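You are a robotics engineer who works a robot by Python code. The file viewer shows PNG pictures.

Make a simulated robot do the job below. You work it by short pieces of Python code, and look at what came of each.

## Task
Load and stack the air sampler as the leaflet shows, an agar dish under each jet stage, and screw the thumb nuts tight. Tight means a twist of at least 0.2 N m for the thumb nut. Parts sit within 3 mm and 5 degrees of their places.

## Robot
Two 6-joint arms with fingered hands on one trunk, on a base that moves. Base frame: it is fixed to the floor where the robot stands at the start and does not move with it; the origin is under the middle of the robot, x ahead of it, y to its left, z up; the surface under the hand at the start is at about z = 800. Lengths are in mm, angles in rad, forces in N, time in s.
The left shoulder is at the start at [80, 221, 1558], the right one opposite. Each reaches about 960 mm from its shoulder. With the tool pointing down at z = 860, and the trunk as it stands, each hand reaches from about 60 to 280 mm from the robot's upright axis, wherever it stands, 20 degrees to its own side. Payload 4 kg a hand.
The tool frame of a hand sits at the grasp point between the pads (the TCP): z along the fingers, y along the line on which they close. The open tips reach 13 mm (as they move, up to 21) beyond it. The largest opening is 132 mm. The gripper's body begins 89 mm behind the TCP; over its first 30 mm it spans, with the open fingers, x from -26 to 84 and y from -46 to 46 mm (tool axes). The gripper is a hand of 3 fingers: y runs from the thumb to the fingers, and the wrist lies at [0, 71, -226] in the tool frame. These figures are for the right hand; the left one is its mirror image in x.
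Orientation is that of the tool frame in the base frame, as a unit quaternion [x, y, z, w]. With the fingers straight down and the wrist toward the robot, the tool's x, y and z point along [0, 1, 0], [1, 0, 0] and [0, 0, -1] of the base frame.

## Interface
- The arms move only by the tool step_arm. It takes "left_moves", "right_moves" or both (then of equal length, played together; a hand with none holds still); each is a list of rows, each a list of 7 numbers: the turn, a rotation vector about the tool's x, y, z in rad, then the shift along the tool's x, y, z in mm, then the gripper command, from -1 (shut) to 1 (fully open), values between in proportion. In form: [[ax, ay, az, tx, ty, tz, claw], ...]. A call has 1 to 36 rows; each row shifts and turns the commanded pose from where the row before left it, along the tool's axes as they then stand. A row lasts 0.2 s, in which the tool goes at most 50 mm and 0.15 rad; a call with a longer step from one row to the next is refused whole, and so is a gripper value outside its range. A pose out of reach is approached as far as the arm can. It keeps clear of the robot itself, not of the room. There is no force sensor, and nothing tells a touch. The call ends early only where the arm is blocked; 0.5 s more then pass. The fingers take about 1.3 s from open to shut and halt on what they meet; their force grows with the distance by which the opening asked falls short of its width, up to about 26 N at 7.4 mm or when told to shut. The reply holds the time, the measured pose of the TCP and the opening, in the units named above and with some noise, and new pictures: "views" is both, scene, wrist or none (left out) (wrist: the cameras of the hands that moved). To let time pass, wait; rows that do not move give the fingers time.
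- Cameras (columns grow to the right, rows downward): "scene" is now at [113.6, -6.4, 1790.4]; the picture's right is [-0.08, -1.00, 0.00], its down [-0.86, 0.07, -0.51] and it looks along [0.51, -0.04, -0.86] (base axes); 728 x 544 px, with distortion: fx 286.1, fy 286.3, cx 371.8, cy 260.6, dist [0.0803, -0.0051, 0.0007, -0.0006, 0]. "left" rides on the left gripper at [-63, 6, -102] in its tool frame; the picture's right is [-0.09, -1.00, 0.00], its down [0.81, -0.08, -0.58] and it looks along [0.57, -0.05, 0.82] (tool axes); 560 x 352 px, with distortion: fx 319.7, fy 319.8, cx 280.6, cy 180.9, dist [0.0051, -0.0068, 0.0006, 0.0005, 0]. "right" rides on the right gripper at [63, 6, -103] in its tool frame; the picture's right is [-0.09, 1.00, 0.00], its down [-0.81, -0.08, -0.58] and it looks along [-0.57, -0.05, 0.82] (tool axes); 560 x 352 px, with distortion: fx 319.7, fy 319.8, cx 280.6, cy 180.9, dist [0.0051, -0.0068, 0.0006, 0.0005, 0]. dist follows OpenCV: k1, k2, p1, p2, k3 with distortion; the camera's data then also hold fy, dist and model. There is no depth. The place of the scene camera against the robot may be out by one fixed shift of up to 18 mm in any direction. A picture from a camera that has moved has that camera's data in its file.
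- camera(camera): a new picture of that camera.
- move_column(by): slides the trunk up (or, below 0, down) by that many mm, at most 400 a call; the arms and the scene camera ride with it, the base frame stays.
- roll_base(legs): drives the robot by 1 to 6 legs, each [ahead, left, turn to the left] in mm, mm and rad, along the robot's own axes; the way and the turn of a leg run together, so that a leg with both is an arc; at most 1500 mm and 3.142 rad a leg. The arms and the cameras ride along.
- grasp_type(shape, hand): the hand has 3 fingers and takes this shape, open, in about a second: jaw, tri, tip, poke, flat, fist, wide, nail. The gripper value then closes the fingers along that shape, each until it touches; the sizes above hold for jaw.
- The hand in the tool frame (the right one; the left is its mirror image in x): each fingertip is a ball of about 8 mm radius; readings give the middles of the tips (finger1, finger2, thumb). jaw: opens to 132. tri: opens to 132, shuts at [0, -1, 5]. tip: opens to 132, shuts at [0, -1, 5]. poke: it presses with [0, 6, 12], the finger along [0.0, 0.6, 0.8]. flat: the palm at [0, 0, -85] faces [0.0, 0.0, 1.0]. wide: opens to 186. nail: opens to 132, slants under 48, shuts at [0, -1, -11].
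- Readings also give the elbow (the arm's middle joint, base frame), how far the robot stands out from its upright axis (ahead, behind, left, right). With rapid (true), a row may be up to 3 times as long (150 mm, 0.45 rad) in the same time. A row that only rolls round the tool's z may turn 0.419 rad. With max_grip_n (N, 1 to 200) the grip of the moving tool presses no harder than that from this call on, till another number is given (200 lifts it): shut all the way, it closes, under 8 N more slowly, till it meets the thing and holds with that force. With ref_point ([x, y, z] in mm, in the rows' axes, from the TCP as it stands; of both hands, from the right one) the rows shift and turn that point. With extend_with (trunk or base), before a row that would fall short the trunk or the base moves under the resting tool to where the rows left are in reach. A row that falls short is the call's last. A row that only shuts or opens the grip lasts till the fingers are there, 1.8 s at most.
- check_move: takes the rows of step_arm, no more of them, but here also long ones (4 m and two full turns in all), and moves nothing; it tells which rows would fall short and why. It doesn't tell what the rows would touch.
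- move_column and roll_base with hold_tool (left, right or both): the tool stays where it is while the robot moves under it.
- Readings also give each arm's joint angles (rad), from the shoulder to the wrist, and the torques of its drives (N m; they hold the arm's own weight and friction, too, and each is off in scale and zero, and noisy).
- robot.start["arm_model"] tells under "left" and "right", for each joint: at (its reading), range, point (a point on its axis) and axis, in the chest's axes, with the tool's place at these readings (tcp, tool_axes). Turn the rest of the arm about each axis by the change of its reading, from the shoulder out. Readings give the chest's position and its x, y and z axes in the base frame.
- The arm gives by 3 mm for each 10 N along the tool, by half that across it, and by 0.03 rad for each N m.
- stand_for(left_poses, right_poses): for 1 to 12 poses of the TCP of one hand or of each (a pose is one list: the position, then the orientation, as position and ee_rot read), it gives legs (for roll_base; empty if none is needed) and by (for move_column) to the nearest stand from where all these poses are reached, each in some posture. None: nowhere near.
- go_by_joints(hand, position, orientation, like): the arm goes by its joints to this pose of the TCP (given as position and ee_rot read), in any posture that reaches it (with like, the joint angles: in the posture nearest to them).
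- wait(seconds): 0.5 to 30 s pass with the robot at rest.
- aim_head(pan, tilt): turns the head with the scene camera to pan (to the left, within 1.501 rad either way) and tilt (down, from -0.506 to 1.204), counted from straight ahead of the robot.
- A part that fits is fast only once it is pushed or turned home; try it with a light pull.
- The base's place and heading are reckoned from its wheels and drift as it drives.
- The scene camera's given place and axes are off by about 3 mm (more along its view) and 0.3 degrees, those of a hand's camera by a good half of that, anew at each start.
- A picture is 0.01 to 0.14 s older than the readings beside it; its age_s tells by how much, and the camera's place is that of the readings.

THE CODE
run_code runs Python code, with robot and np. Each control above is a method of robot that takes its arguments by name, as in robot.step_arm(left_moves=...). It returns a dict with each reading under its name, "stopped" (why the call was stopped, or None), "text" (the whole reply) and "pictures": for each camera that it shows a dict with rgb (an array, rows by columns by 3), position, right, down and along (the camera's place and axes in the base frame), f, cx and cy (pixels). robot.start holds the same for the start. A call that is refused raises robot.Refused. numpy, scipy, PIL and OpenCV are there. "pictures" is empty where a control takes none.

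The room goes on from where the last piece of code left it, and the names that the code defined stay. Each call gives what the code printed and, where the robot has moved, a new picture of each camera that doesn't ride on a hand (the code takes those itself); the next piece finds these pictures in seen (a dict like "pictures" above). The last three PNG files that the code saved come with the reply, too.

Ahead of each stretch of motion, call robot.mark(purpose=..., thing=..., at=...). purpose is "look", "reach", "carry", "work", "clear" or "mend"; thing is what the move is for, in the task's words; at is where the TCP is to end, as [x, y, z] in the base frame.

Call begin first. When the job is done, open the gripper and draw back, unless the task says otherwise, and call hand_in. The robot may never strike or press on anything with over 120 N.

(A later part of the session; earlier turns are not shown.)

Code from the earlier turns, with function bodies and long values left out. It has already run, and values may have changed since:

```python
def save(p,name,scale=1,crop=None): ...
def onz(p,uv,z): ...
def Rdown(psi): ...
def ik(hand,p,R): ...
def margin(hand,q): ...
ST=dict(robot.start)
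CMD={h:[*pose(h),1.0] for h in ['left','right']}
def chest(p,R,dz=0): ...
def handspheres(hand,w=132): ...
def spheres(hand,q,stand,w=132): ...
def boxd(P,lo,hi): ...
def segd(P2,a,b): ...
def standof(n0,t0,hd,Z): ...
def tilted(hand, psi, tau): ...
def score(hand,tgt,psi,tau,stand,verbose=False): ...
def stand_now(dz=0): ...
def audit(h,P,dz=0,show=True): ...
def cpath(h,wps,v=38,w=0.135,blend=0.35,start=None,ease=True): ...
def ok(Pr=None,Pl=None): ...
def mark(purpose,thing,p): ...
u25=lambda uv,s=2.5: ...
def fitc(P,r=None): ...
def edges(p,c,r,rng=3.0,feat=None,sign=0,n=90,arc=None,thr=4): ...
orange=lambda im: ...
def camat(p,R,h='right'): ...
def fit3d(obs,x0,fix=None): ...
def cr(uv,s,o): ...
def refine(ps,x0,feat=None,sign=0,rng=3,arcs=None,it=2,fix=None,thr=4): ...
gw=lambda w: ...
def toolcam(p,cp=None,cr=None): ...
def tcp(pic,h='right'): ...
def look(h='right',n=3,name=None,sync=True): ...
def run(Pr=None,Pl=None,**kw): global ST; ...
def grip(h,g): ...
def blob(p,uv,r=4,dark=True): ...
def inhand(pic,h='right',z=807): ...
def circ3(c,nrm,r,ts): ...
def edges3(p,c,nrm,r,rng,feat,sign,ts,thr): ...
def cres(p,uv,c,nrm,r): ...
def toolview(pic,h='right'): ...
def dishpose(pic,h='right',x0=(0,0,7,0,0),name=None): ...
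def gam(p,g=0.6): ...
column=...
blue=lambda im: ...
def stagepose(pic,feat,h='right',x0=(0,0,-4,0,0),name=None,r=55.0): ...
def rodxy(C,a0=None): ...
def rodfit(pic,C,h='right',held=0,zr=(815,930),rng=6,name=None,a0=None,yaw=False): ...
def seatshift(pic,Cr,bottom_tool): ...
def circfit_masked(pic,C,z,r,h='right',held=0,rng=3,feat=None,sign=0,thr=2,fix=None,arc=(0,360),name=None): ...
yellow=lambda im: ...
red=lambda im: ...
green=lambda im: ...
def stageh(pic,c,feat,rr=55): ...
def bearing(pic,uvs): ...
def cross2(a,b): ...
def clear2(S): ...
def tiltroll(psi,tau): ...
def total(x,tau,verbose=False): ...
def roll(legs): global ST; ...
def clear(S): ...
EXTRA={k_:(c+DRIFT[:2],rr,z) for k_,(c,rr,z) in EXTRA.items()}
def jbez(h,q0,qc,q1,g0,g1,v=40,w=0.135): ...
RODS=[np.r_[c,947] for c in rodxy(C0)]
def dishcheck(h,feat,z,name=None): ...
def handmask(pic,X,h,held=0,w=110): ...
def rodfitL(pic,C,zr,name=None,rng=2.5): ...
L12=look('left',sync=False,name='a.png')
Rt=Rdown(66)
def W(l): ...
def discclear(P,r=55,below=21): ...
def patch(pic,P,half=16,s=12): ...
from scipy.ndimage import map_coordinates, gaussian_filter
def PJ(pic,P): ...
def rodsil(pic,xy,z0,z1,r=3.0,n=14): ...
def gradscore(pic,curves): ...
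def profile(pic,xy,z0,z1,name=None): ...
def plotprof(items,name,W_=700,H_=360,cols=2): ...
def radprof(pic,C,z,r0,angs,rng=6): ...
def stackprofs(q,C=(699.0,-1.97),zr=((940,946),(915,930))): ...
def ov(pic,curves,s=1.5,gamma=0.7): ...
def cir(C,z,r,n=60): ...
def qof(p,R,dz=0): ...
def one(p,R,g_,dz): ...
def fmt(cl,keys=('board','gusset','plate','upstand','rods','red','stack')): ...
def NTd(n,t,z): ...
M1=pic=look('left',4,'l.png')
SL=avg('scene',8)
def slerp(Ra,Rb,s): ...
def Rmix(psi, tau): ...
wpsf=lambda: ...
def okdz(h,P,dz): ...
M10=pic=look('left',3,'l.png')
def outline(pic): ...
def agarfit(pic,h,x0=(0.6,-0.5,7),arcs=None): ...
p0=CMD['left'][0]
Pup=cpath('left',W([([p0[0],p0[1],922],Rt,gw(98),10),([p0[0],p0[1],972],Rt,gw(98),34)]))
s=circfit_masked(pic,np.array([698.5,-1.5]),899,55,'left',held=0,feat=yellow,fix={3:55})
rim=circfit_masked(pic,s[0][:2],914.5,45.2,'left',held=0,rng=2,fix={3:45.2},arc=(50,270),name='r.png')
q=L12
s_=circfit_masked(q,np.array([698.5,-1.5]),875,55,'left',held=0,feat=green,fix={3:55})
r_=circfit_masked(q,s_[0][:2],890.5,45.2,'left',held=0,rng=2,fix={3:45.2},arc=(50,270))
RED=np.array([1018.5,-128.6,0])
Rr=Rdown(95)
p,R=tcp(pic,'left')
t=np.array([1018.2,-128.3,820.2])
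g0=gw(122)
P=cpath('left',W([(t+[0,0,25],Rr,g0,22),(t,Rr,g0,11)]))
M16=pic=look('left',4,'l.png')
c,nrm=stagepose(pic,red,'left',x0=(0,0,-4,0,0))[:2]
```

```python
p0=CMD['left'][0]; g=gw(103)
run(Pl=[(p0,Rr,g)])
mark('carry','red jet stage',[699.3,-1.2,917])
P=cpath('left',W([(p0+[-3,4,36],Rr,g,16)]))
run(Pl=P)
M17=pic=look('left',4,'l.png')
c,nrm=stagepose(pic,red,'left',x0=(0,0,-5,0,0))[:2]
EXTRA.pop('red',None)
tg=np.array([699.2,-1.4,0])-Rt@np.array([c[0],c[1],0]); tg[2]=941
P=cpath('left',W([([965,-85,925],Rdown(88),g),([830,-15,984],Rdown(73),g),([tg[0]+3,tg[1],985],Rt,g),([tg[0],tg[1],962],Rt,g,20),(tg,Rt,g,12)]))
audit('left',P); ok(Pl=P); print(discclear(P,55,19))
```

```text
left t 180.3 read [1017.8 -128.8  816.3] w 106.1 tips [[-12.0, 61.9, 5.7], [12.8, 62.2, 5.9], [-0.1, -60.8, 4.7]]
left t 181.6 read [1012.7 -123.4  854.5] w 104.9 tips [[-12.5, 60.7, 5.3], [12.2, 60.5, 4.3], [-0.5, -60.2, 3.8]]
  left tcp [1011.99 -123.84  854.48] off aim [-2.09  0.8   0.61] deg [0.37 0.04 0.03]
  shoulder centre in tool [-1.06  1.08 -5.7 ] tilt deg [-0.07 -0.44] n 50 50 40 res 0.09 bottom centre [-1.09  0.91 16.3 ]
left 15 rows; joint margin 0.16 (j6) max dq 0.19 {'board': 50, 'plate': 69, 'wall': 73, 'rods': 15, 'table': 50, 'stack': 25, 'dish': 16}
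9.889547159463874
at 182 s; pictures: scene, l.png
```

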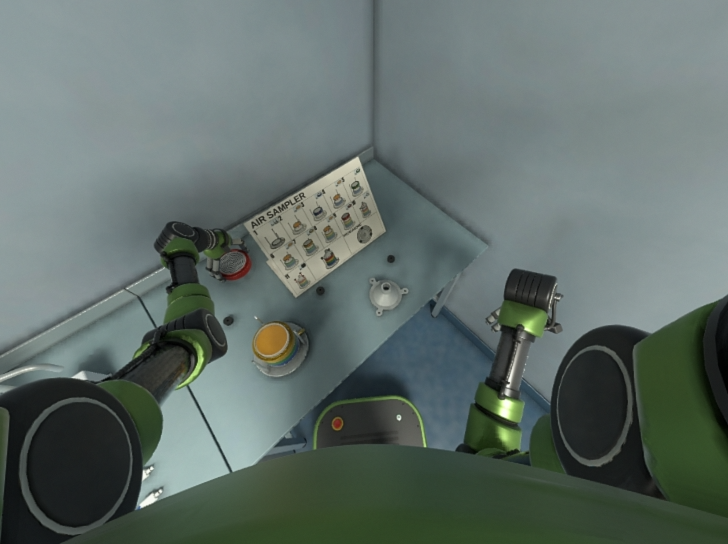

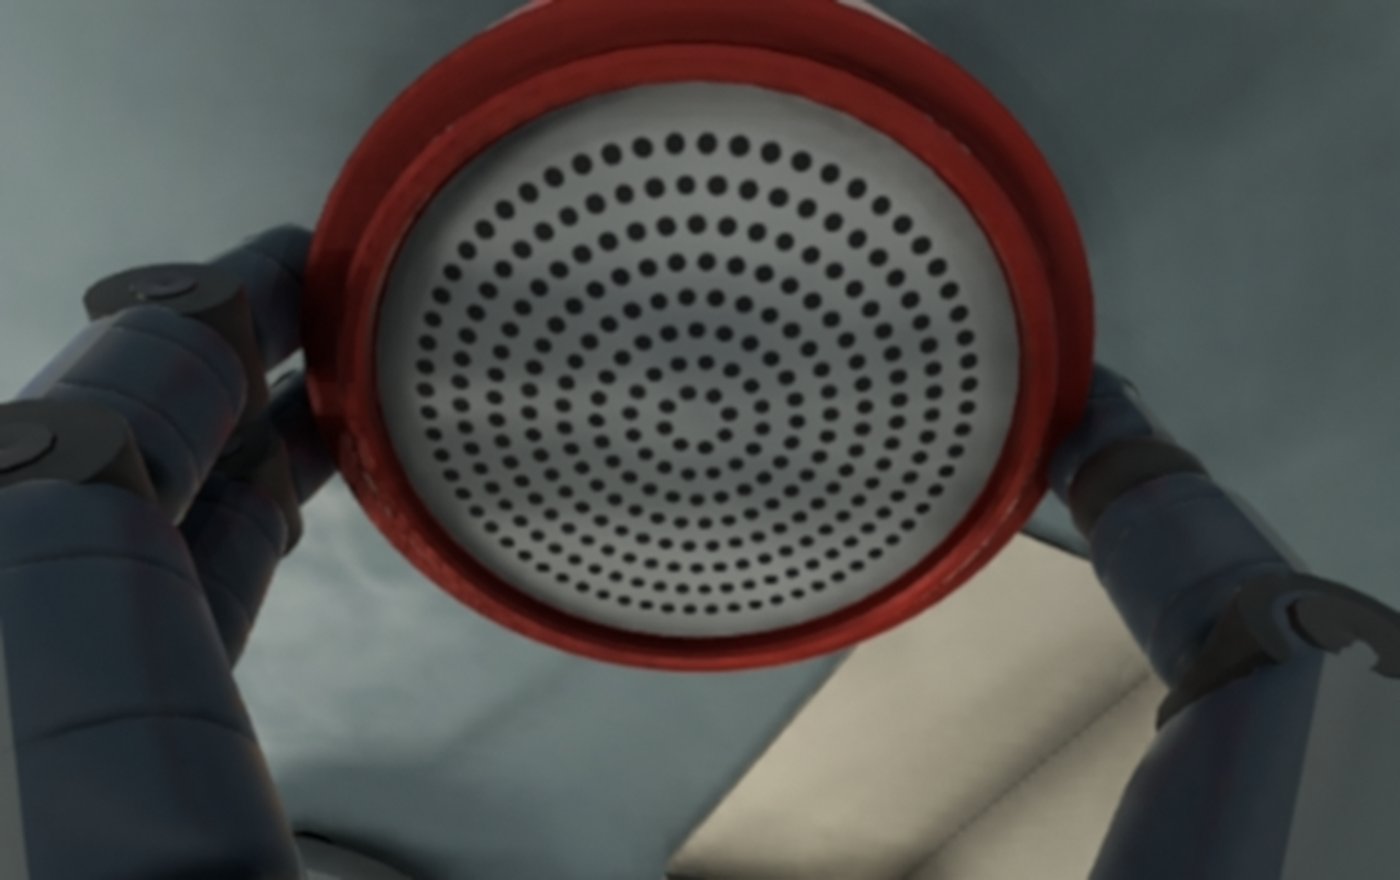

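```python
run(Pl=P)
M18=pic=look('left',4,'l.png')
c,nrm=stagepose(pic,red,'left',x0=(-1,1,-5.7,0,0))[:2]
p,R=tcp(pic,'left'); sb=p+R@(c+24*nrm); print('stage shoulder',p+R@c,'bottom',sb)
stackprofs(pic,C=sb[:2],zr=((940,946),(925,932)))
```

```text
left t 185.6 read [697.4  -0.5 938.8] w 104.9 tips [[-12.5, 60.7, 5.3], [12.2, 60.5, 4.3], [-0.5, -60.2, 3.8]]
  left tcp [697.57  -1.64 939.16] off aim [-0.22  0.31 -1.84] deg [-0.07  0.27 -0.13]
  shoulder centre in tool [-1.04  0.98 -5.11] tilt deg [ 0.43 -0.49] n 50 50 40 res 0.10 bottom centre [-0.87  0.79 16.89]
stage shoulder [698.94  -1.16 944.27] bottom [698.58  -1.3  920.27]
at 186 s; pictures: scene, l.png, pf.png
```

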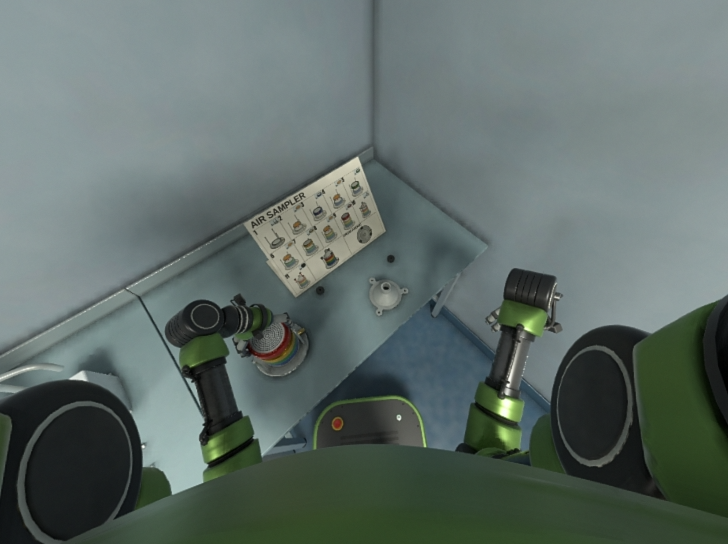

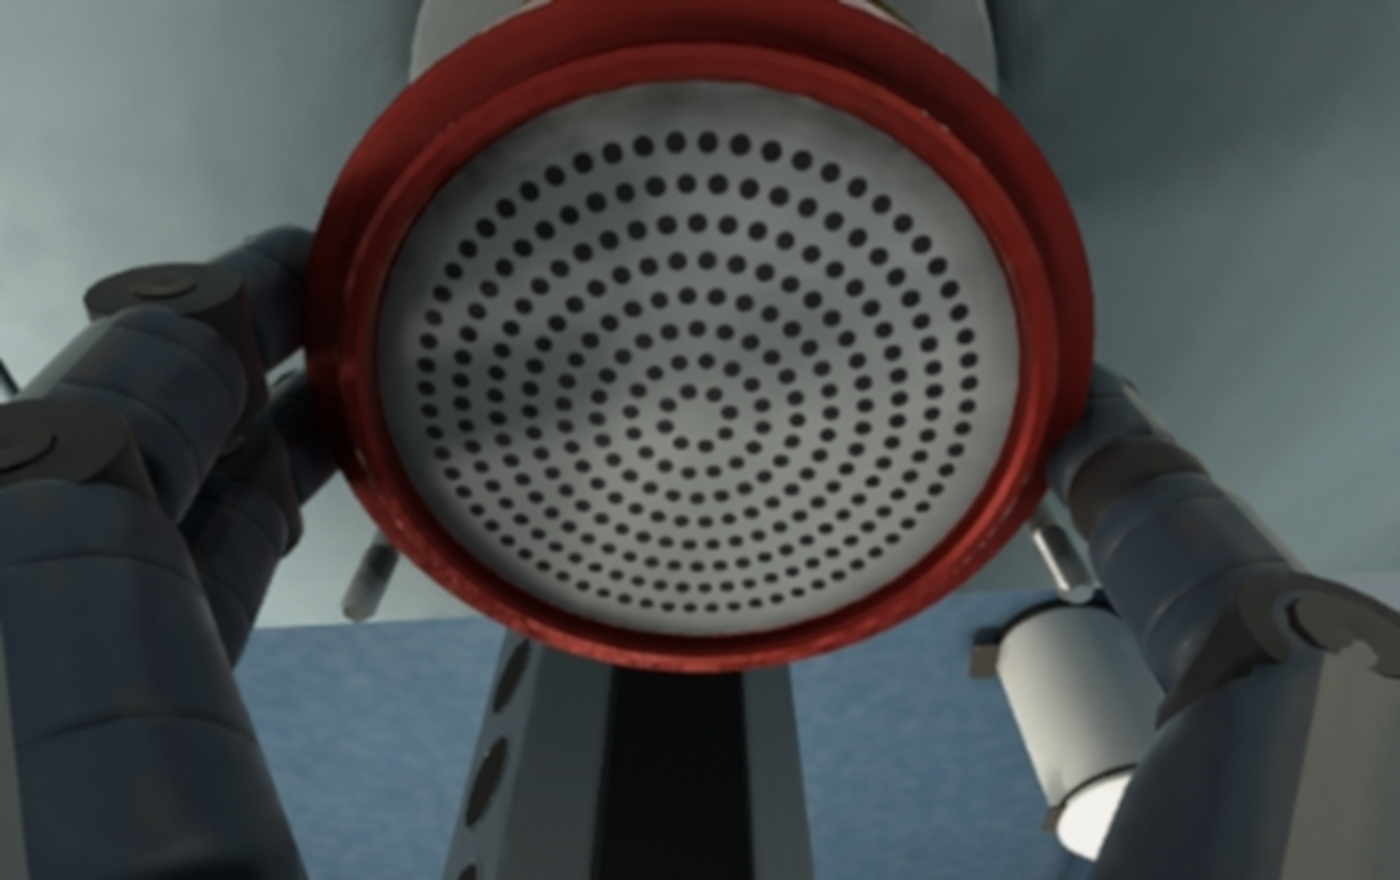

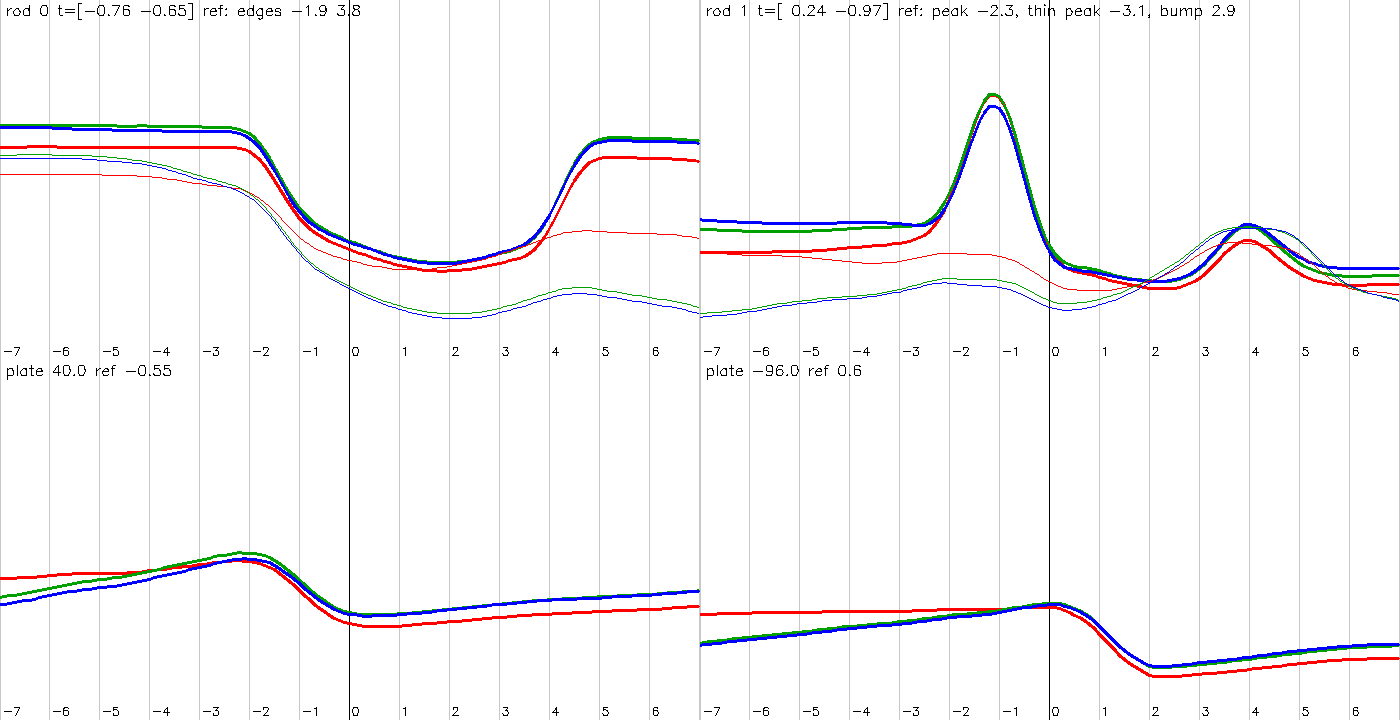

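```python
p0=CMD['left'][0]
t1=p0+np.array([0.1,-0.7,-14.8])
P=cpath('left',W([(t1+[0,0,9],Rt,g,7),(t1,Rt,g,7)]))
run(Pl=P)
M19=pic=look('left',4,'l.png')
c,nrm=stagepose(pic,red,'left',x0=(-1,1,-5.7,0,0))[:2]
p,R=tcp(pic,'left'); sb=p+R@(c+24*nrm); print('stage shoulder',p+R@c,'bottom',sb)
stackprofs(pic,C=sb[:2],zr=((940,946),(922,932)))
```

```text
left t 186.8 read [699.4  -2.1 925.1] w 104.9 tips [[-12.5, 60.7, 5.3], [12.2, 60.5, 4.3], [-0.5, -60.2, 3.8]]
  left tcp [699.26  -2.22 924.53] off aim [1.59 0.12 0.17] deg [-0.1  -0.32 -0.21]
  shoulder centre in tool [-1.03  0.93 -5.13] tilt deg [ 0.39 -0.45] n 50 50 40 res 0.07 bottom centre [-0.88  0.75 16.87]
stage shoulder [700.55  -1.79 929.66] bottom [700.46  -1.93 905.66]
at 187 s; pictures: scene, l.png, pf.png
```

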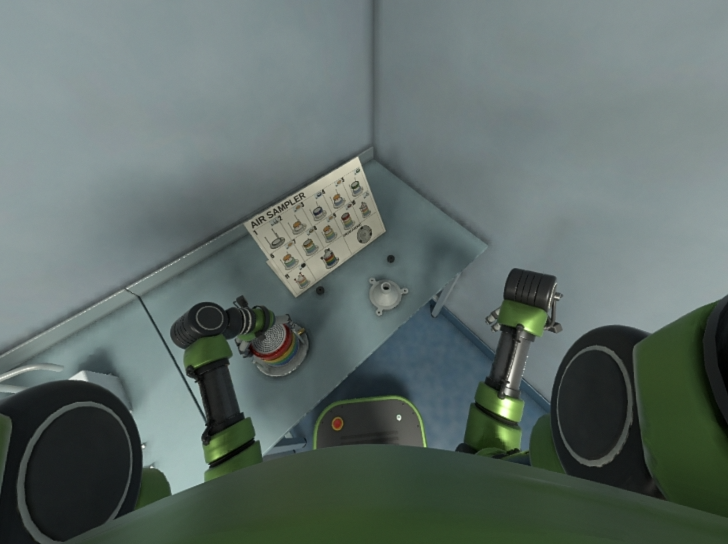

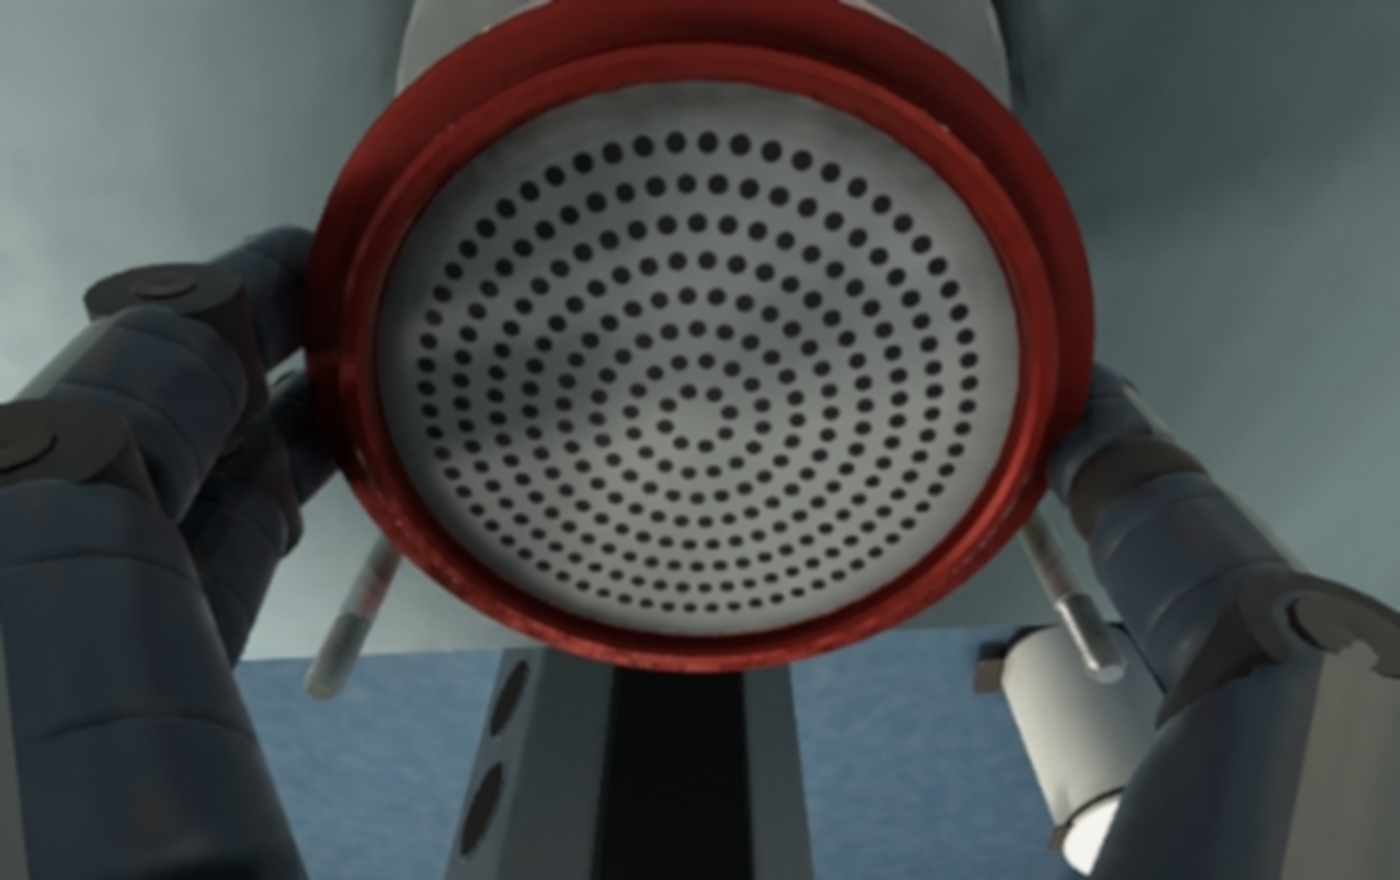

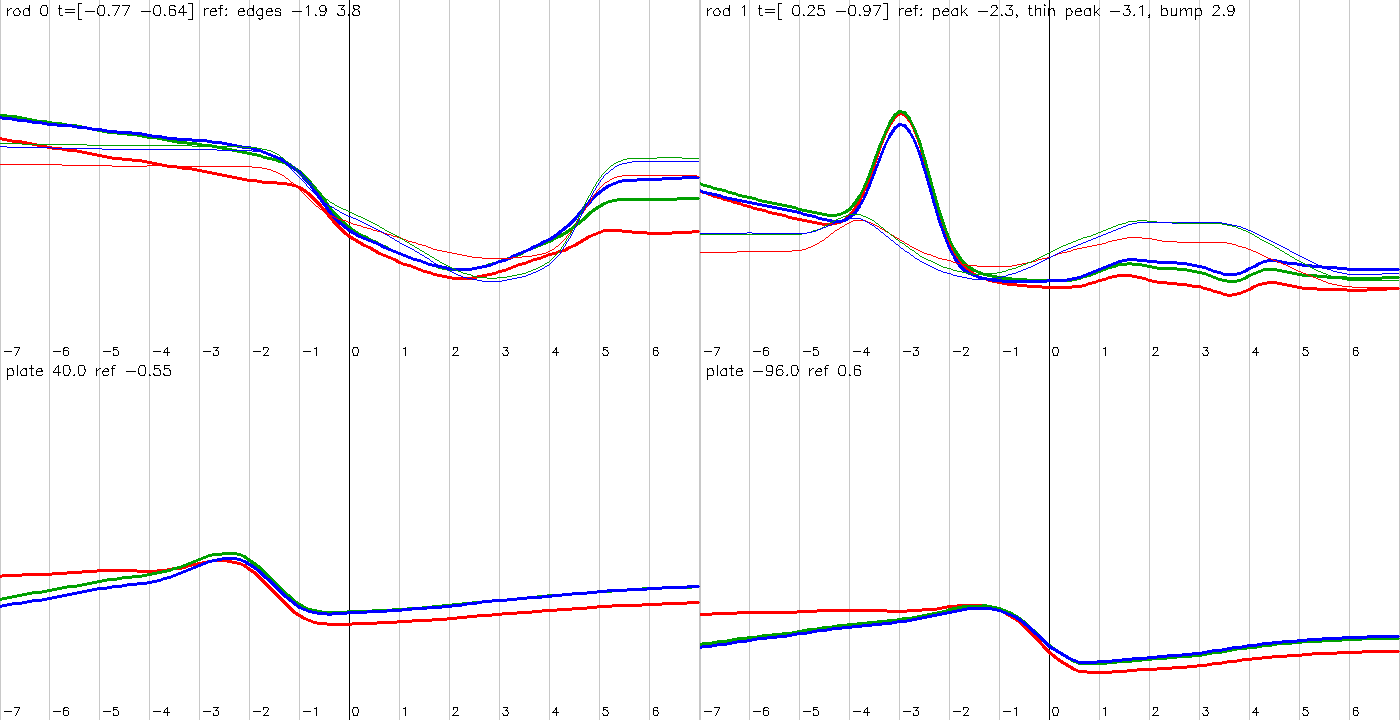

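```python
p0=CMD['left'][0]
t1=p0+np.array([-1.8,0.6,-1.5]); t2=p0+np.array([-1.8,0.6,-8.4])
mark('work','red jet stage',t2)
P=[(t1,Rt,g),(t1+[0,0,-2.5],Rt,g),(t1+[0,0,-4.9],Rt,g),(t2,Rt,g)]
run(Pl=P)
M20=pic=look('left',4,'l.png',sync=False)
c,nrm=stagepose(pic,red,'left',x0=(-1,1,-5.7,0,0))[:2]
p,R=tcp(pic,'left'); print('stage shoulder',p+R@c,'normal',np.round(np.degrees(R@nrm)[:2],2))
stackprofs(pic,C=(p+R@c)[:2],zr=((940,946),(920,930)))
```

```text
left t 187.8 read [698.2  -1.3 916.7] w 104.9 tips [[-12.5, 60.7, 5.3], [12.2, 60.5, 4.3], [-0.5, -60.2, 3.8]]
  left tcp [698.45   0.03 917.26] off aim [0.99 1.65 1.13] deg [ 0.36  0.03 -0.24]
  shoulder centre in tool [-0.98  0.85 -5.27] tilt deg [ 0.26 -0.36] n 50 50 40 res 0.10 bottom centre [-0.88  0.71 16.73]
stage shoulder [699.69   0.38 922.53] normal [-0.41  0.13]
at 188 s; pictures: scene, l.png, pf.png
```

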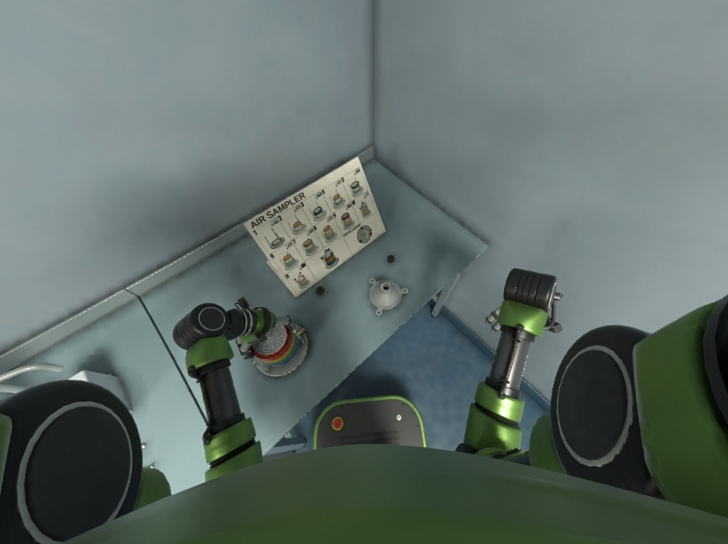

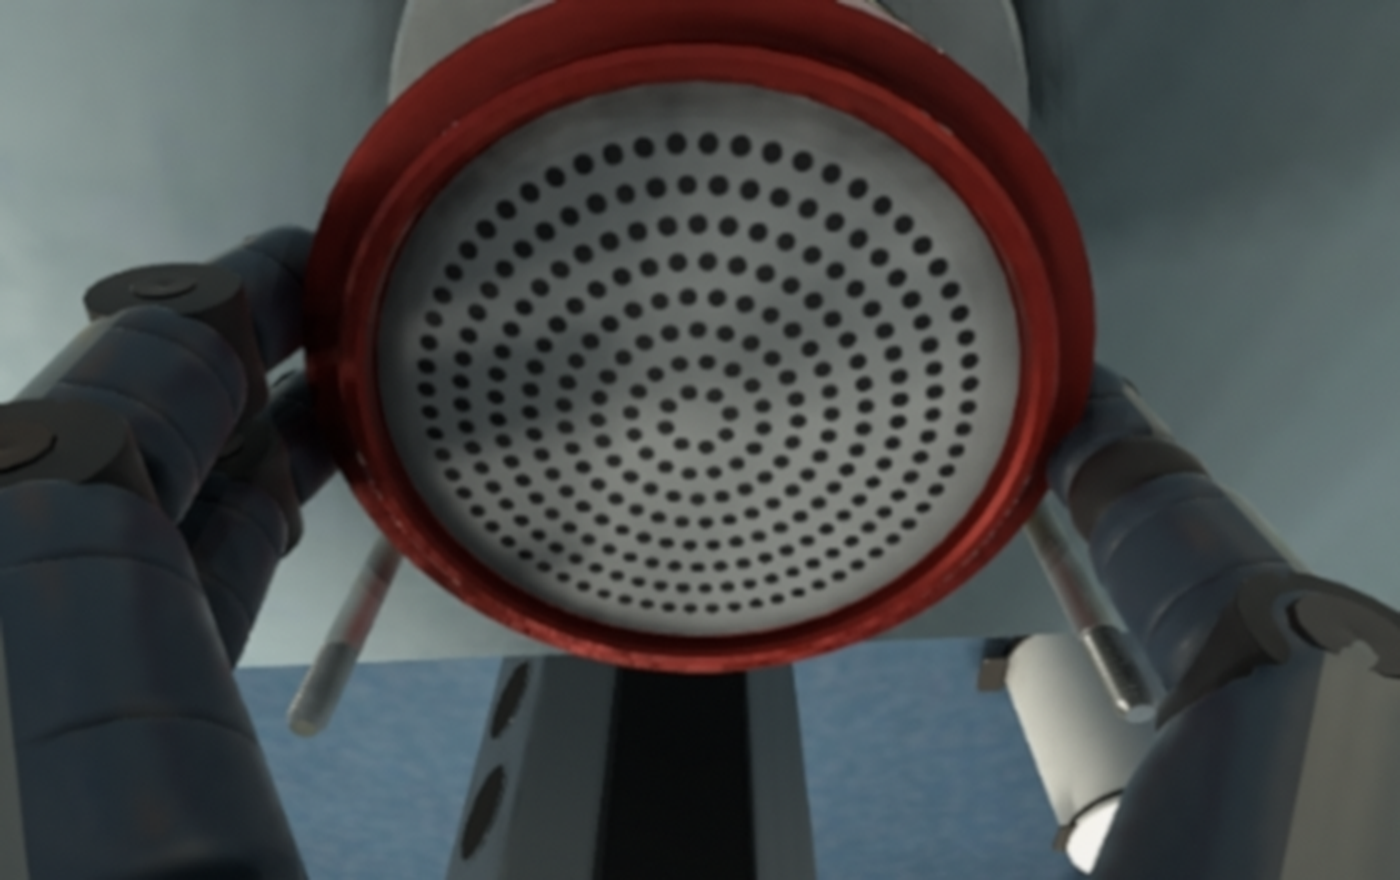

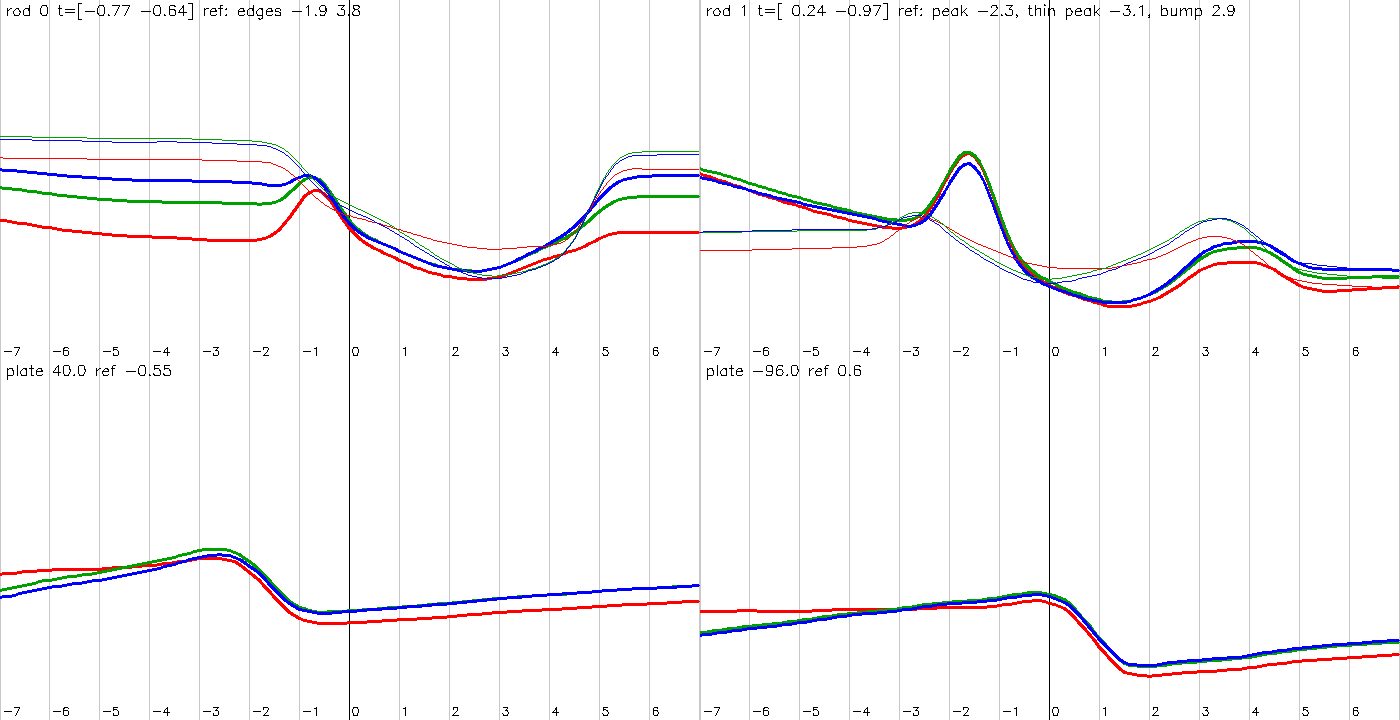

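```python
def zprof(pic,xy,z0):
    ss=np.arange(-7,7.01,0.1); im=pic['rgb'].astype(float); pr=[]
    for s in ss:
        u=PJ(pic,[[xy[0],xy[1],z0+s]])
        pr.append([map_coordinates(gaussian_filter(im[...,k],0.5),[u[:,1],u[:,0]],order=1).mean() for k in range(3)])
    return ss,np.array(pr)
items=[]
for nm,C in [('Y4',(698.24,0.01)),('M20',(698.9,-0.3))]:
    q=globals()[nm]; xy=RODS[1][:2]+np.array(C)-np.array([699.39,-0.95])+np.array([-0.6,-0.6])
    for z0 in (934,950):
        ss,pr=zprof(q,xy,z0); items.append((f'{nm} z0={z0}',[(ss,pr,2)]))
plotprof(items,'pf.png')
```

```text
at 188 s; pictures: pf.png
```

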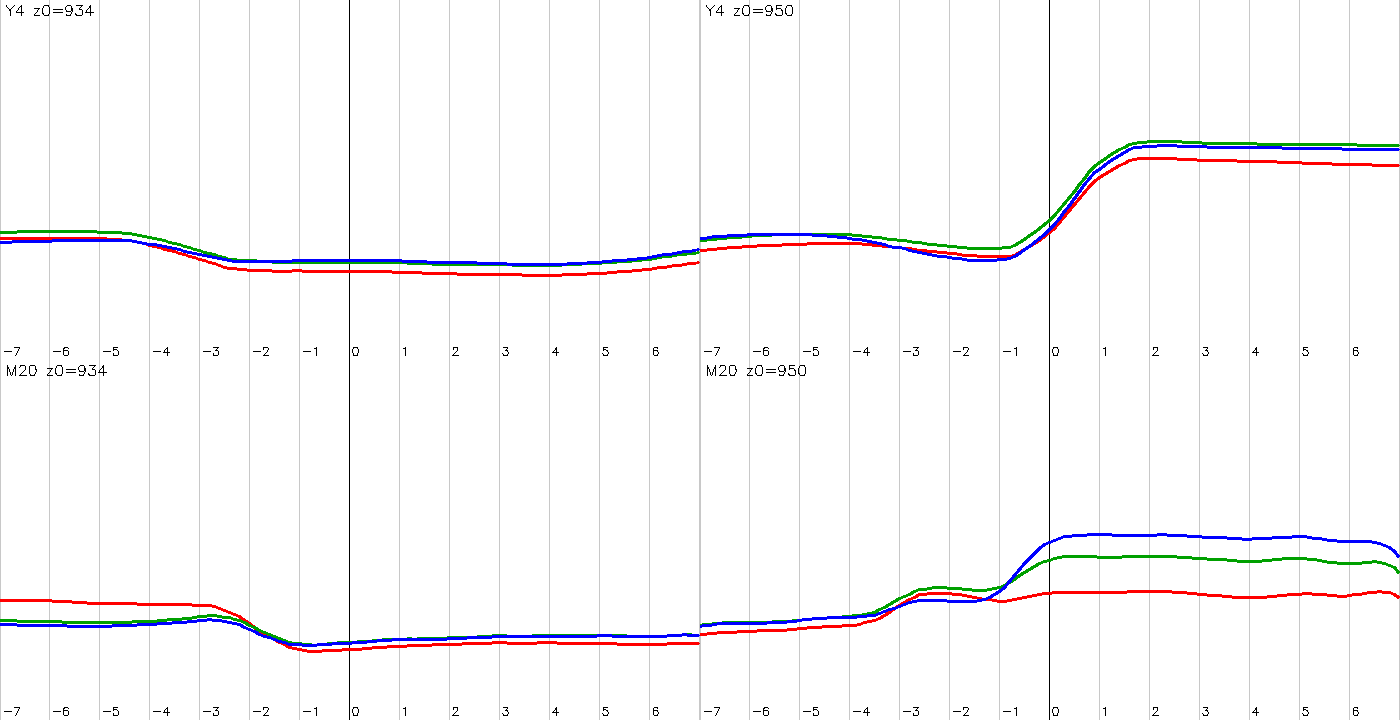

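```python
am=robot.start['arm_model']
for h in ('left','right'):
    print(h,[ (np.round(j['range'],2).tolist()) for j in (am[h]['joints'] if 'joints' in am[h] else [])] if isinstance(am[h],dict) else None)
print(am['left'].keys() if isinstance(am['left'],dict) else am['left'])
print(ST['right_joint angles'],ST['right_position'],ST['chest position'])
for k in ('left','right'): print(ST[k+" joints allow a turn about the tool's z of"] if k+" joints allow a turn about the tool's z of" in ST else None)
```

```text
left []
right []
dict_keys(['at', 'range', 'point', 'axis', 'slides', 'tcp', 'tool_axes'])
[0.463, -0.311, 0.0, 2.264, -0.449, -1.412, -2.464] [186.5, -392.7, 974.3] [295.3, 116.2, 1476.1]
[0.524, -0.175]
[0.873, -0.349]
at 188 s; pictures: none, as the robot has not moved
```

```python
for h in ('left','right'): print(h,np.round(am[h]['range'],2).tolist())
RNG={h:np.array(am[h]['range']) for h in ('left','right')}
def sols(h,p,R,dz=0):
    return ik(h,*chest(np.array(p,float),R,dz))
def branch_ranges(h,p,dz=0,m0=0.06,step=5):
    out={}
    for psi in range(0,360,step):
        for q in sols(h,p,Rdown(psi),dz):
            if margin(h,q)[0]>=m0: out.setdefault('+' if q[5]>0 else '-',[]).append((psi,q))
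    res={}
    for b,l in out.items():
        d=dict(l); runs=[]
        def conn(a,b_): return a in d and b_ in d and np.abs(d[a]-d[b_]).max()<0.6
        for a in sorted(d):
            if not conn((a-step)%360,a):
                e=a
                while conn(e%360,(e+step)%360) and e-a<360: e+=step
                runs.append((a,e))
        res[b]=runs
    return res
PTS={'F':[766.3,-21.8,950],'L':[683.8,66.5,950],'R':[648.5,-49.1,950],'axis':[699.4,-1.2,945],'cone':[531,-318,813],'nut1':[898.5,24,812],'nut2':[720,-216,812],'nut3':[586,-452,812]}
for dz in (-40,0,50,100):
    print('chest',1476+dz)
    for nm,p in PTS.items():
        print('  ',nm,'L',branch_ranges('left',p,dz),' R',branch_ranges('right',p,dz))
```

```text
left [[-1.87, 1.87], [-1.15, 2.16], [0.0, 0.0], [0.03, 2.57], [-2.86, 2.86], [-2.01, 2.01], [-3.0, 3.0]]
right [[-1.87, 1.87], [-1.15, 2.16], [0.0, 0.0], [0.03, 2.57], [-2.86, 2.86], [-2.01, 2.01], [-3.0, 3.0]]
chest 1436
   F L {'-': [(60, 125), (150, 220)], '+': [(60, 110), (165, 220)]}  R {'-': [(70, 175), (200, 300)], '+': [(70, 155), (215, 300)]}
   L L {'-': [(70, 130), (160, 220)], '+': [(70, 120), (165, 220)]}  R {'-': [(100, 185), (210, 290)], '+': [(100, 165), (225, 290)]}
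   R L {'-': [(40, 105), (130, 195)], '+': [(40, 95), (145, 195)]}  R {'-': [(95, 170), (195, 275)], '+': [(95, 155), (210, 275)]}
   axis L {'-': [(55, 120), (145, 210)], '+': [(55, 110), (160, 210)]}  R {'-': [(90, 175), (200, 285)], '+': [(90, 160), (215, 285)]}
   cone L {'-': [(100, 235), (310, 440)], '+': [(115, 235), (310, 430)]}  R {'-': [(30, 135), (155, 265)], '+': [(30, 120), (170, 265)]}
   nut1 L {'-': [(40, 145), (165, 270)], '+': [(40, 130), (180, 270)]}  R {}
   nut2 L {'-': [(125, 240), (355, 465)], '+': [(140, 240), (355, 450)]}  R {'-': [(55, 155), (175, 275)], '+': [(55, 145), (190, 275)]}
   nut3 L {'-': [(55, 90), (105, 135)], '+': [(55, 80), (115, 135)]}  R {'-': [(20, 130), (150, 255)], '+': [(20, 115), (160, 255)]}
chest 1476
   F L {'-': [(55, 130), (150, 225)], '+': [(55, 115), (165, 225)]}  R {'-': [(50, 175), (195, 320)], '+': [(50, 160), (210, 320)]}
   L L {'-': [(60, 135), (150, 225)], '+': [(60, 120), (165, 225)]}  R {'-': [(90, 185), (210, 300)], '+': [(90, 170), (225, 300)]}
   R L {'-': [(35, 110), (130, 205)], '+': [(35, 95), (145, 205)]}  R {'-': [(85, 170), (195, 280)], '+': [(85, 155), (210, 280)]}
   axis L {'-': [(50, 125), (145, 220)], '+': [(50, 110), (155, 220)]}  R {'-': [(80, 175), (200, 295)], '+': [(80, 160), (215, 295)]}
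   cone L {'-': [(100, 235), (310, 445)], '+': [(115, 235), (310, 430)]}  R {'-': [(15, 135), (155, 280)], '+': [(15, 125), (170, 280)]}
   nut1 L {'-': [(25, 145), (165, 285)], '+': [(25, 135), (180, 285)]}  R {}
   nut2 L {'-': [(125, 260), (330, 465)], '+': [(140, 260), (330, 455)]}  R {'-': [(80, 155), (175, 250)], '+': [(80, 145), (185, 250)]}
   nut3 L {}  R {'-': [(45, 130), (145, 230)], '+': [(45, 120), (160, 230)]}
chest 1526
   F L {'-': [(40, 130), (150, 235)], '+': [(40, 115), (165, 235)]}  R {'-': [(75, 175), (195, 295)], '+': [(75, 160), (210, 295)]}
   L L {'-': [(50, 135), (150, 235)], '+': [(50, 125), (165, 235)]}  R {'-': [(75, 185), (205, 320)], '+': [(75, 170), (220, 320)]}
   R L {'-': [(25, 110), (130, 215)], '+': [(25, 95), (140, 215)]}  R {'-': [(75, 170), (195, 295)], '+': [(75, 155), (210, 295)]}
   axis L {'-': [(35, 125), (145, 230)], '+': [(35, 110), (155, 230)]}  R {'-': [(60, 175), (200, 315)], '+': [(60, 160), (215, 315)]}
   cone L {'-': [(100, 190), (355, 445)], '+': [(110, 190), (355, 435)]}  R {'-': [(155, 500)], '+': [(5, 130), (165, 290)]}
   nut1 L {'-': [(165, 510)], '+': [(15, 135), (175, 300)]}  R {}
   nut2 L {'-': [(125, 470)], '+': [(135, 260), (335, 460)]}  R {'-': [(115, 160), (175, 215)], '+': [(115, 150), (180, 215)]}
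   nut3 L {}  R {'-': [(80, 130), (145, 195)], '+': [(80, 120), (155, 195)]}
chest 1576
   F L {'-': [(30, 130), (150, 250)], '+': [(30, 115), (160, 250)]}  R {'-': [(105, 175), (195, 270)], '+': [(105, 165), (205, 270)]}
   L L {'-': [(35, 135), (150, 250)], '+': [(35, 125), (160, 250)]}  R {'-': [(45, 185), (205, 345)], '+': [(55, 170), (220, 340)]}
   R L {'-': [(10, 110), (130, 225)], '+': [(10, 100), (140, 225)]}  R {'-': [(55, 175), (195, 310)], '+': [(55, 160), (205, 310)]}
   axis L {'-': [(25, 125), (140, 240)], '+': [(25, 115), (155, 240)]}  R {'-': [(45, 180), (200, 330)], '+': [(45, 165), (210, 330)]}
   cone L {'-': [(35, 85), (100, 150)], '+': [(35, 80), (105, 150)]}  R {'-': [(25, 140), (155, 270)], '+': [(25, 130), (160, 270)]}
   nut1 L {'-': [(15, 150), (165, 300)], '+': [(15, 140), (170, 300)]}  R {}
   nut2 L {'-': [(15, 110), (125, 215)], '+': [(15, 100), (130, 215)]}  R {}
   nut3 L {}  R {}
at 188 s; pictures: none, as the robot has not moved
```

```python
hd=-0.906; ex=np.array([np.cos(hd),np.sin(hd),0]); ey=np.array([-np.sin(hd),np.cos(hd),0]); B=np.array([295.3,116.2,0])
SH={'left':B+80*ex+221*ey,'right':B+80*ex-221*ey}; print(SH)
for h in ('left','right'):
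    for nm in 'FLR':
        d=np.array(PTS[nm])-SH[h]; print(h,nm,round(np.hypot(*d[:2])),round(np.degrees(np.arctan2(d@ey,d@ex))))
for dz in (105,70):
  for d in range(300,640,30):
    p=SH['right']+d*(np.cos(0.6)*ex+np.sin(0.6)*ey)+[0,0,945]
    print(dz,d,branch_ranges('right',p,dz,m0=0.03))
```

```text
{'left': array([518.59, 189.57,   0.  ]), 'right': array([170.72, -83.1 ,   0.  ])}
left F 326 11
left L 206 15
left R 272 -10
right F 599 58
right L 534 68
right R 479 56
105 300 {'-': [(50, 155), (170, 275)], '+': [(50, 140), (180, 275)]}
105 330 {'-': [(45, 155), (170, 275)], '+': [(45, 140), (180, 275)]}
105 360 {'-': [(45, 155), (170, 280)], '+': [(45, 140), (185, 280)]}
105 390 {'-': [(40, 155), (170, 280)], '+': [(40, 140), (185, 280)]}
105 420 {'-': [(40, 155), (170, 285)], '+': [(40, 140), (185, 285)]}
105 450 {'-': [(30, 155), (170, 290)], '+': [(30, 140), (185, 290)]}
105 480 {'-': [(20, 155), (170, 305)], '+': [(20, 140), (185, 305)]}
105 510 {'-': [(170, 515)], '+': [(15, 140), (185, 310)]}
105 540 {'-': [(35, 155), (170, 290)], '+': [(35, 140), (185, 290)]}
105 570 {'-': [(65, 155), (170, 260)], '+': [(65, 140), (180, 260)]}
105 600 {'-': [(90, 155), (170, 235)], '+': [(90, 145), (180, 235)]}
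105 630 {'-': [(115, 155), (170, 210)], '+': [(115, 145), (180, 210)]}
70 300 {'-': [(55, 155), (170, 265)], '+': [(55, 140), (180, 265)]}
70 330 {'-': [(55, 155), (170, 270)], '+': [(55, 140), (185, 270)]}
70 360 {'-': [(55, 155), (170, 270)], '+': [(55, 140), (185, 270)]}
70 390 {'-': [(50, 155), (170, 270)], '+': [(50, 140), (185, 270)]}
70 420 {'-': [(50, 155), (170, 275)], '+': [(50, 140), (185, 275)]}
70 450 {'-': [(45, 155), (170, 280)], '+': [(45, 140), (185, 280)]}
70 480 {'-': [(40, 155), (170, 285)], '+': [(40, 140), (185, 285)]}
70 510 {'-': [(30, 155), (170, 295)], '+': [(30, 140), (185, 295)]}
70 540 {'-': [(170, 515)], '+': [(15, 140), (185, 310)]}
70 570 {'-': [(40, 155), (170, 280)], '+': [(40, 140), (185, 280)]}
70 600 {'-': [(70, 155), (170, 255)], '+': [(70, 140), (185, 255)]}
70 630 {'-': [(95, 155), (170, 230)], '+': [(95, 140), (180, 230)]}
at 188 s; pictures: none, as the robot has not moved
```

```python
def cpx(u,v,s=4,o=(180,60)): return np.array([(u+0.5)/s-0.5+o[0],(v+0.5)/s-0.5+o[1]])
print(SL['position'])
x=refine([SL],[699,-1,899,55],yellow,0,3,fix={3:55}); print('yellow in SL',x)
x=refine([SL],[699,-1,899,55],yellow,0,3,fix={2:899,3:55}); print('yellow in SL',x)
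for nm,(u,v),z in [('e1',(768,724),809),('e2',(934,773),809),('e3',(803,877),809),('n2',(505,768),814),('n3',(862,622),814)]:
    print(nm,np.round(onz(SL,cpx(u,v),z),1))
for z in (860,870,880,890): print('spout',z,np.round(onz(SL,cpx(841,738),z),1))
print('nut2 by hand cam', onz(M1,(np.array([1355,467])+0.5)/2.5-0.5,814.3))
print('nut1 by hand cam', onz(M10,(np.array([427,546])+0.5)/2.5-0.5,814.3))
save(SL,'s.png',12,(355,225,425,295))
```

```text
[ 358.6   26.9 1466.3]
yellow in SL (array([697.83,  -2.63, 902.72,  55.  ]), 0.28, [22])
yellow in SL (array([699.88,  -2.95, 899.  ,  55.  ]), 0.26, [22])
e1 [[ 611.2 -356.7  809. ]]
e2 [[ 494.7 -384.9  809. ]]
e3 [[ 526.4 -268.9  809. ]]
n2 [[ 737.4 -225.9  814. ]]
n3 [[ 601.7 -467.5  814. ]]
spout 860 [[ 546.7 -343.5  860. ]]
spout 870 [[ 543.6 -337.4  870. ]]
spout 880 [[ 540.5 -331.3  880. ]]
spout 890 [[ 537.4 -325.2  890. ]]
nut2 by hand cam [[ 581.73 -459.88  814.3 ]]
nut1 by hand cam [[897.96  24.88 814.3 ]]
at 188 s; pictures: s.png
```

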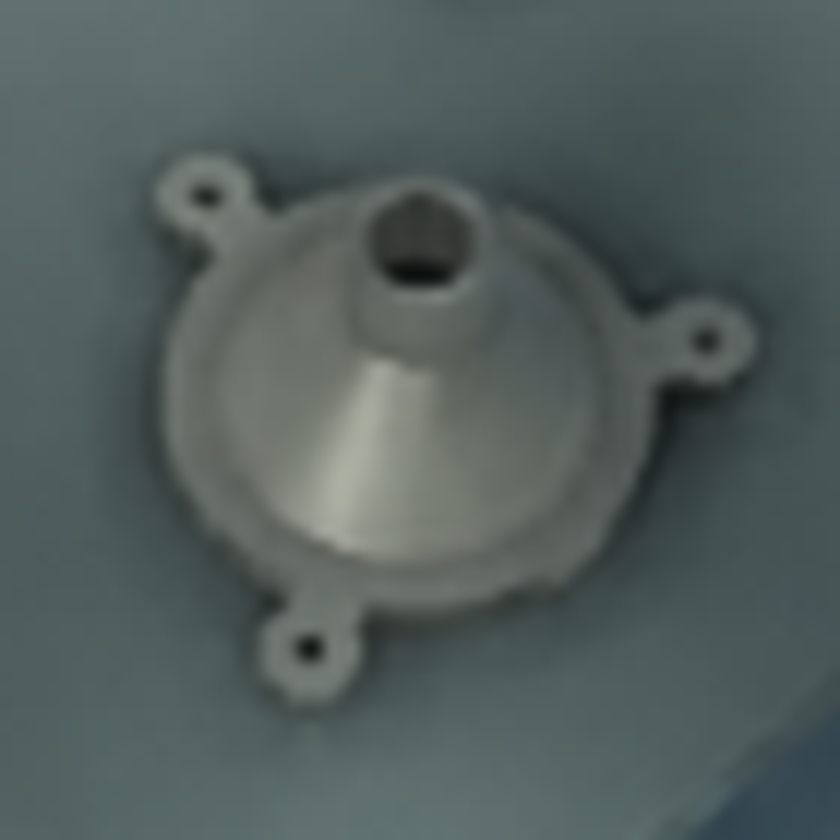

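```python
def armS(h,p,R,w,dz=0,branch='-'):
    s=[q for q in sols(h,p,R,dz) if (q[5]<0)==(branch=='-')]
    if not s: return None,None
    q=s[0]; return q,spheres(h,q,stand_now(dz),w)
def gap(A,B_):
    d=np.linalg.norm(A[:,None,:3]-B_[None,:,:3],axis=2)-A[:,None,3]-B_[None,:,3]
    i,j=np.unravel_index(d.argmin(),d.shape); return round(d.min()),i,j
DZ=95
for zr in (935,985):
  qr,SR=armS('right',[699.4,-1.2,zr],Rdown(69),110,DZ); print('right',np.round(qr,2),margin('right',qr), SR[0][:3].round(), SR[13][:3].round())
  for pl,psi in [([898,25,870],40),([898,25,870],66),([898,25,870],95),([898,25,814],30),([898,25,814],60),([880,120,900],50),([860,180,930],50),([800,220,950],50)]:
    ql,SLf=armS('left',pl,Rdown(psi),50,DZ)
    print('  left',pl,psi,None if ql is None else (np.round(ql,2),gap(SLf,SR),SLf[13][:3].round()))
```

```text
right [-1.16  0.66  0.    0.61 -0.55 -1.7  -0.9 ] (np.float64(0.31099475749431305), 6) [ 724.   63. 1160.] [ 419.  -15. 1298.]
  left [898, 25, 870] 40 (array([ 0.63,  0.26,  0.  ,  1.05,  0.57, -1.73,  0.94]), (-23, np.int64(8), np.int64(0)), array([ 643.,  157., 1219.]))
  left [898, 25, 870] 66 (array([ 0.65,  0.16,  0.  ,  1.18,  0.69, -1.51,  1.3 ]), (-13, np.int64(7), np.int64(0)), array([ 611.,  169., 1208.]))
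  left [898, 25, 870] 95 (array([ 0.65,  0.06,  0.  ,  1.31,  0.71, -1.2 ,  1.71]), (-1, np.int64(7), np.int64(0)), array([ 574.,  178., 1200.]))
  left [898, 25, 814] 30 (array([ 0.61,  0.42,  0.  ,  0.62,  0.49, -1.56,  0.68]), (-24, np.int64(8), np.int64(0)), array([ 695.,  139., 1245.]))
  left [898, 25, 814] 60 (array([ 0.65,  0.28,  0.  ,  0.84,  0.68, -1.39,  1.08]), (-15, np.int64(8), np.int64(0)), array([ 651.,  158., 1222.]))
  left [880, 120, 900] 50 (array([ 0.85,  0.1 ,  0.  ,  1.35,  0.56, -1.87,  0.98]), (29, np.int64(7), np.int64(0)), array([ 590.,  190., 1202.]))
  left [860, 180, 930] 50 (array([ 1.  ,  0.03,  0.  ,  1.52,  0.52, -2.04,  0.9 ]), (60, np.int64(7), np.int64(0)), array([ 565.,  198., 1198.]))
  left [800, 220, 950] 50 (array([ 1.14, -0.11,  0.  ,  1.74,  0.48, -2.16,  0.8 ]), (80, np.int64(13), np.int64(7)), array([ 511.,  192., 1195.]))
right [-1.16  0.58  0.    0.9  -0.58 -1.88 -1.02] (np.float64(0.13177666662543386), 6) [ 724.   63. 1210.] [ 398.  -21. 1279.]
  left [898, 25, 870] 40 (array([ 0.63,  0.26,  0.  ,  1.05,  0.57, -1.73,  0.94]), (-6, np.int64(12), np.int64(0)), array([ 643.,  157., 1219.]))
  left [898, 25, 870] 66 (array([ 0.65,  0.16,  0.  ,  1.18,  0.69, -1.51,  1.3 ]), (11, np.int64(7), np.int64(0)), array([ 611.,  169., 1208.]))
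  left [898, 25, 870] 95 (array([ 0.65,  0.06,  0.  ,  1.31,  0.71, -1.2 ,  1.71]), (23, np.int64(7), np.int64(0)), array([ 574.,  178., 1200.]))
  left [898, 25, 814] 30 (array([ 0.61,  0.42,  0.  ,  0.62,  0.49, -1.56,  0.68]), (-31, np.int64(12), np.int64(0)), array([ 695.,  139., 1245.]))
  left [898, 25, 814] 60 (array([ 0.65,  0.28,  0.  ,  0.84,  0.68, -1.39,  1.08]), (-1, np.int64(12), np.int64(0)), array([ 651.,  158., 1222.]))
  left [880, 120, 900] 50 (array([ 0.85,  0.1 ,  0.  ,  1.35,  0.56, -1.87,  0.98]), (43, np.int64(7), np.int64(0)), array([ 590.,  190., 1202.]))
  left [860, 180, 930] 50 (array([ 1.  ,  0.03,  0.  ,  1.52,  0.52, -2.04,  0.9 ]), (68, np.int64(7), np.int64(0)), array([ 565.,  198., 1198.]))
  left [800, 220, 950] 50 (array([ 1.14, -0.11,  0.  ,  1.74,  0.48, -2.16,  0.8 ]), (83, np.int64(13), np.int64(7)), array([ 511.,  192., 1195.]))
at 188 s; pictures: none, as the robot has not moved
```

```python
p0=CMD['left'][0].copy(); p1=p0+[0,0,1.2]
mark('clear','red jet stage',p1+[0,0,95])
run(Pl=[(p1,Rt,gw(103)),(p1,Rt,gw(118))])
column(95)
M21=pic=look('left',6,'l.png')
x=circfit_masked(pic,np.array([699.4,-1.0]),922.7,55,'left',held=0,feat=red,fix={3:55},name='g.png'); print(x)
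stackprofs(pic,C=x[0][:2],zr=((940,946),(925,931)))
```

```text
left t 189.1 read [698.   -1.  917.2] w 117.4 tips [[-11.4, 67.1, 5.4], [12.3, 66.2, 5.2], [-0.1, -68.1, 3.2]]
{'time': 190.8, 'stopped': None, 'chest position': [295.1, 116.4, 1572.9], 'right_position': [186.6, -391.1, 1070.6], 'left_position': [696.7, -1.1, 1012.0]}
  left tcp [ 698.17   -0.46 1012.38] off aim [0.71 1.16 0.05] deg [ 0.3  -0.03 -0.05]
(array([699.85,  -0.41, 922.73,  55.  ]), 0.07, 168)
at 191 s; pictures: scene, l.png, g.png, pf.png
```

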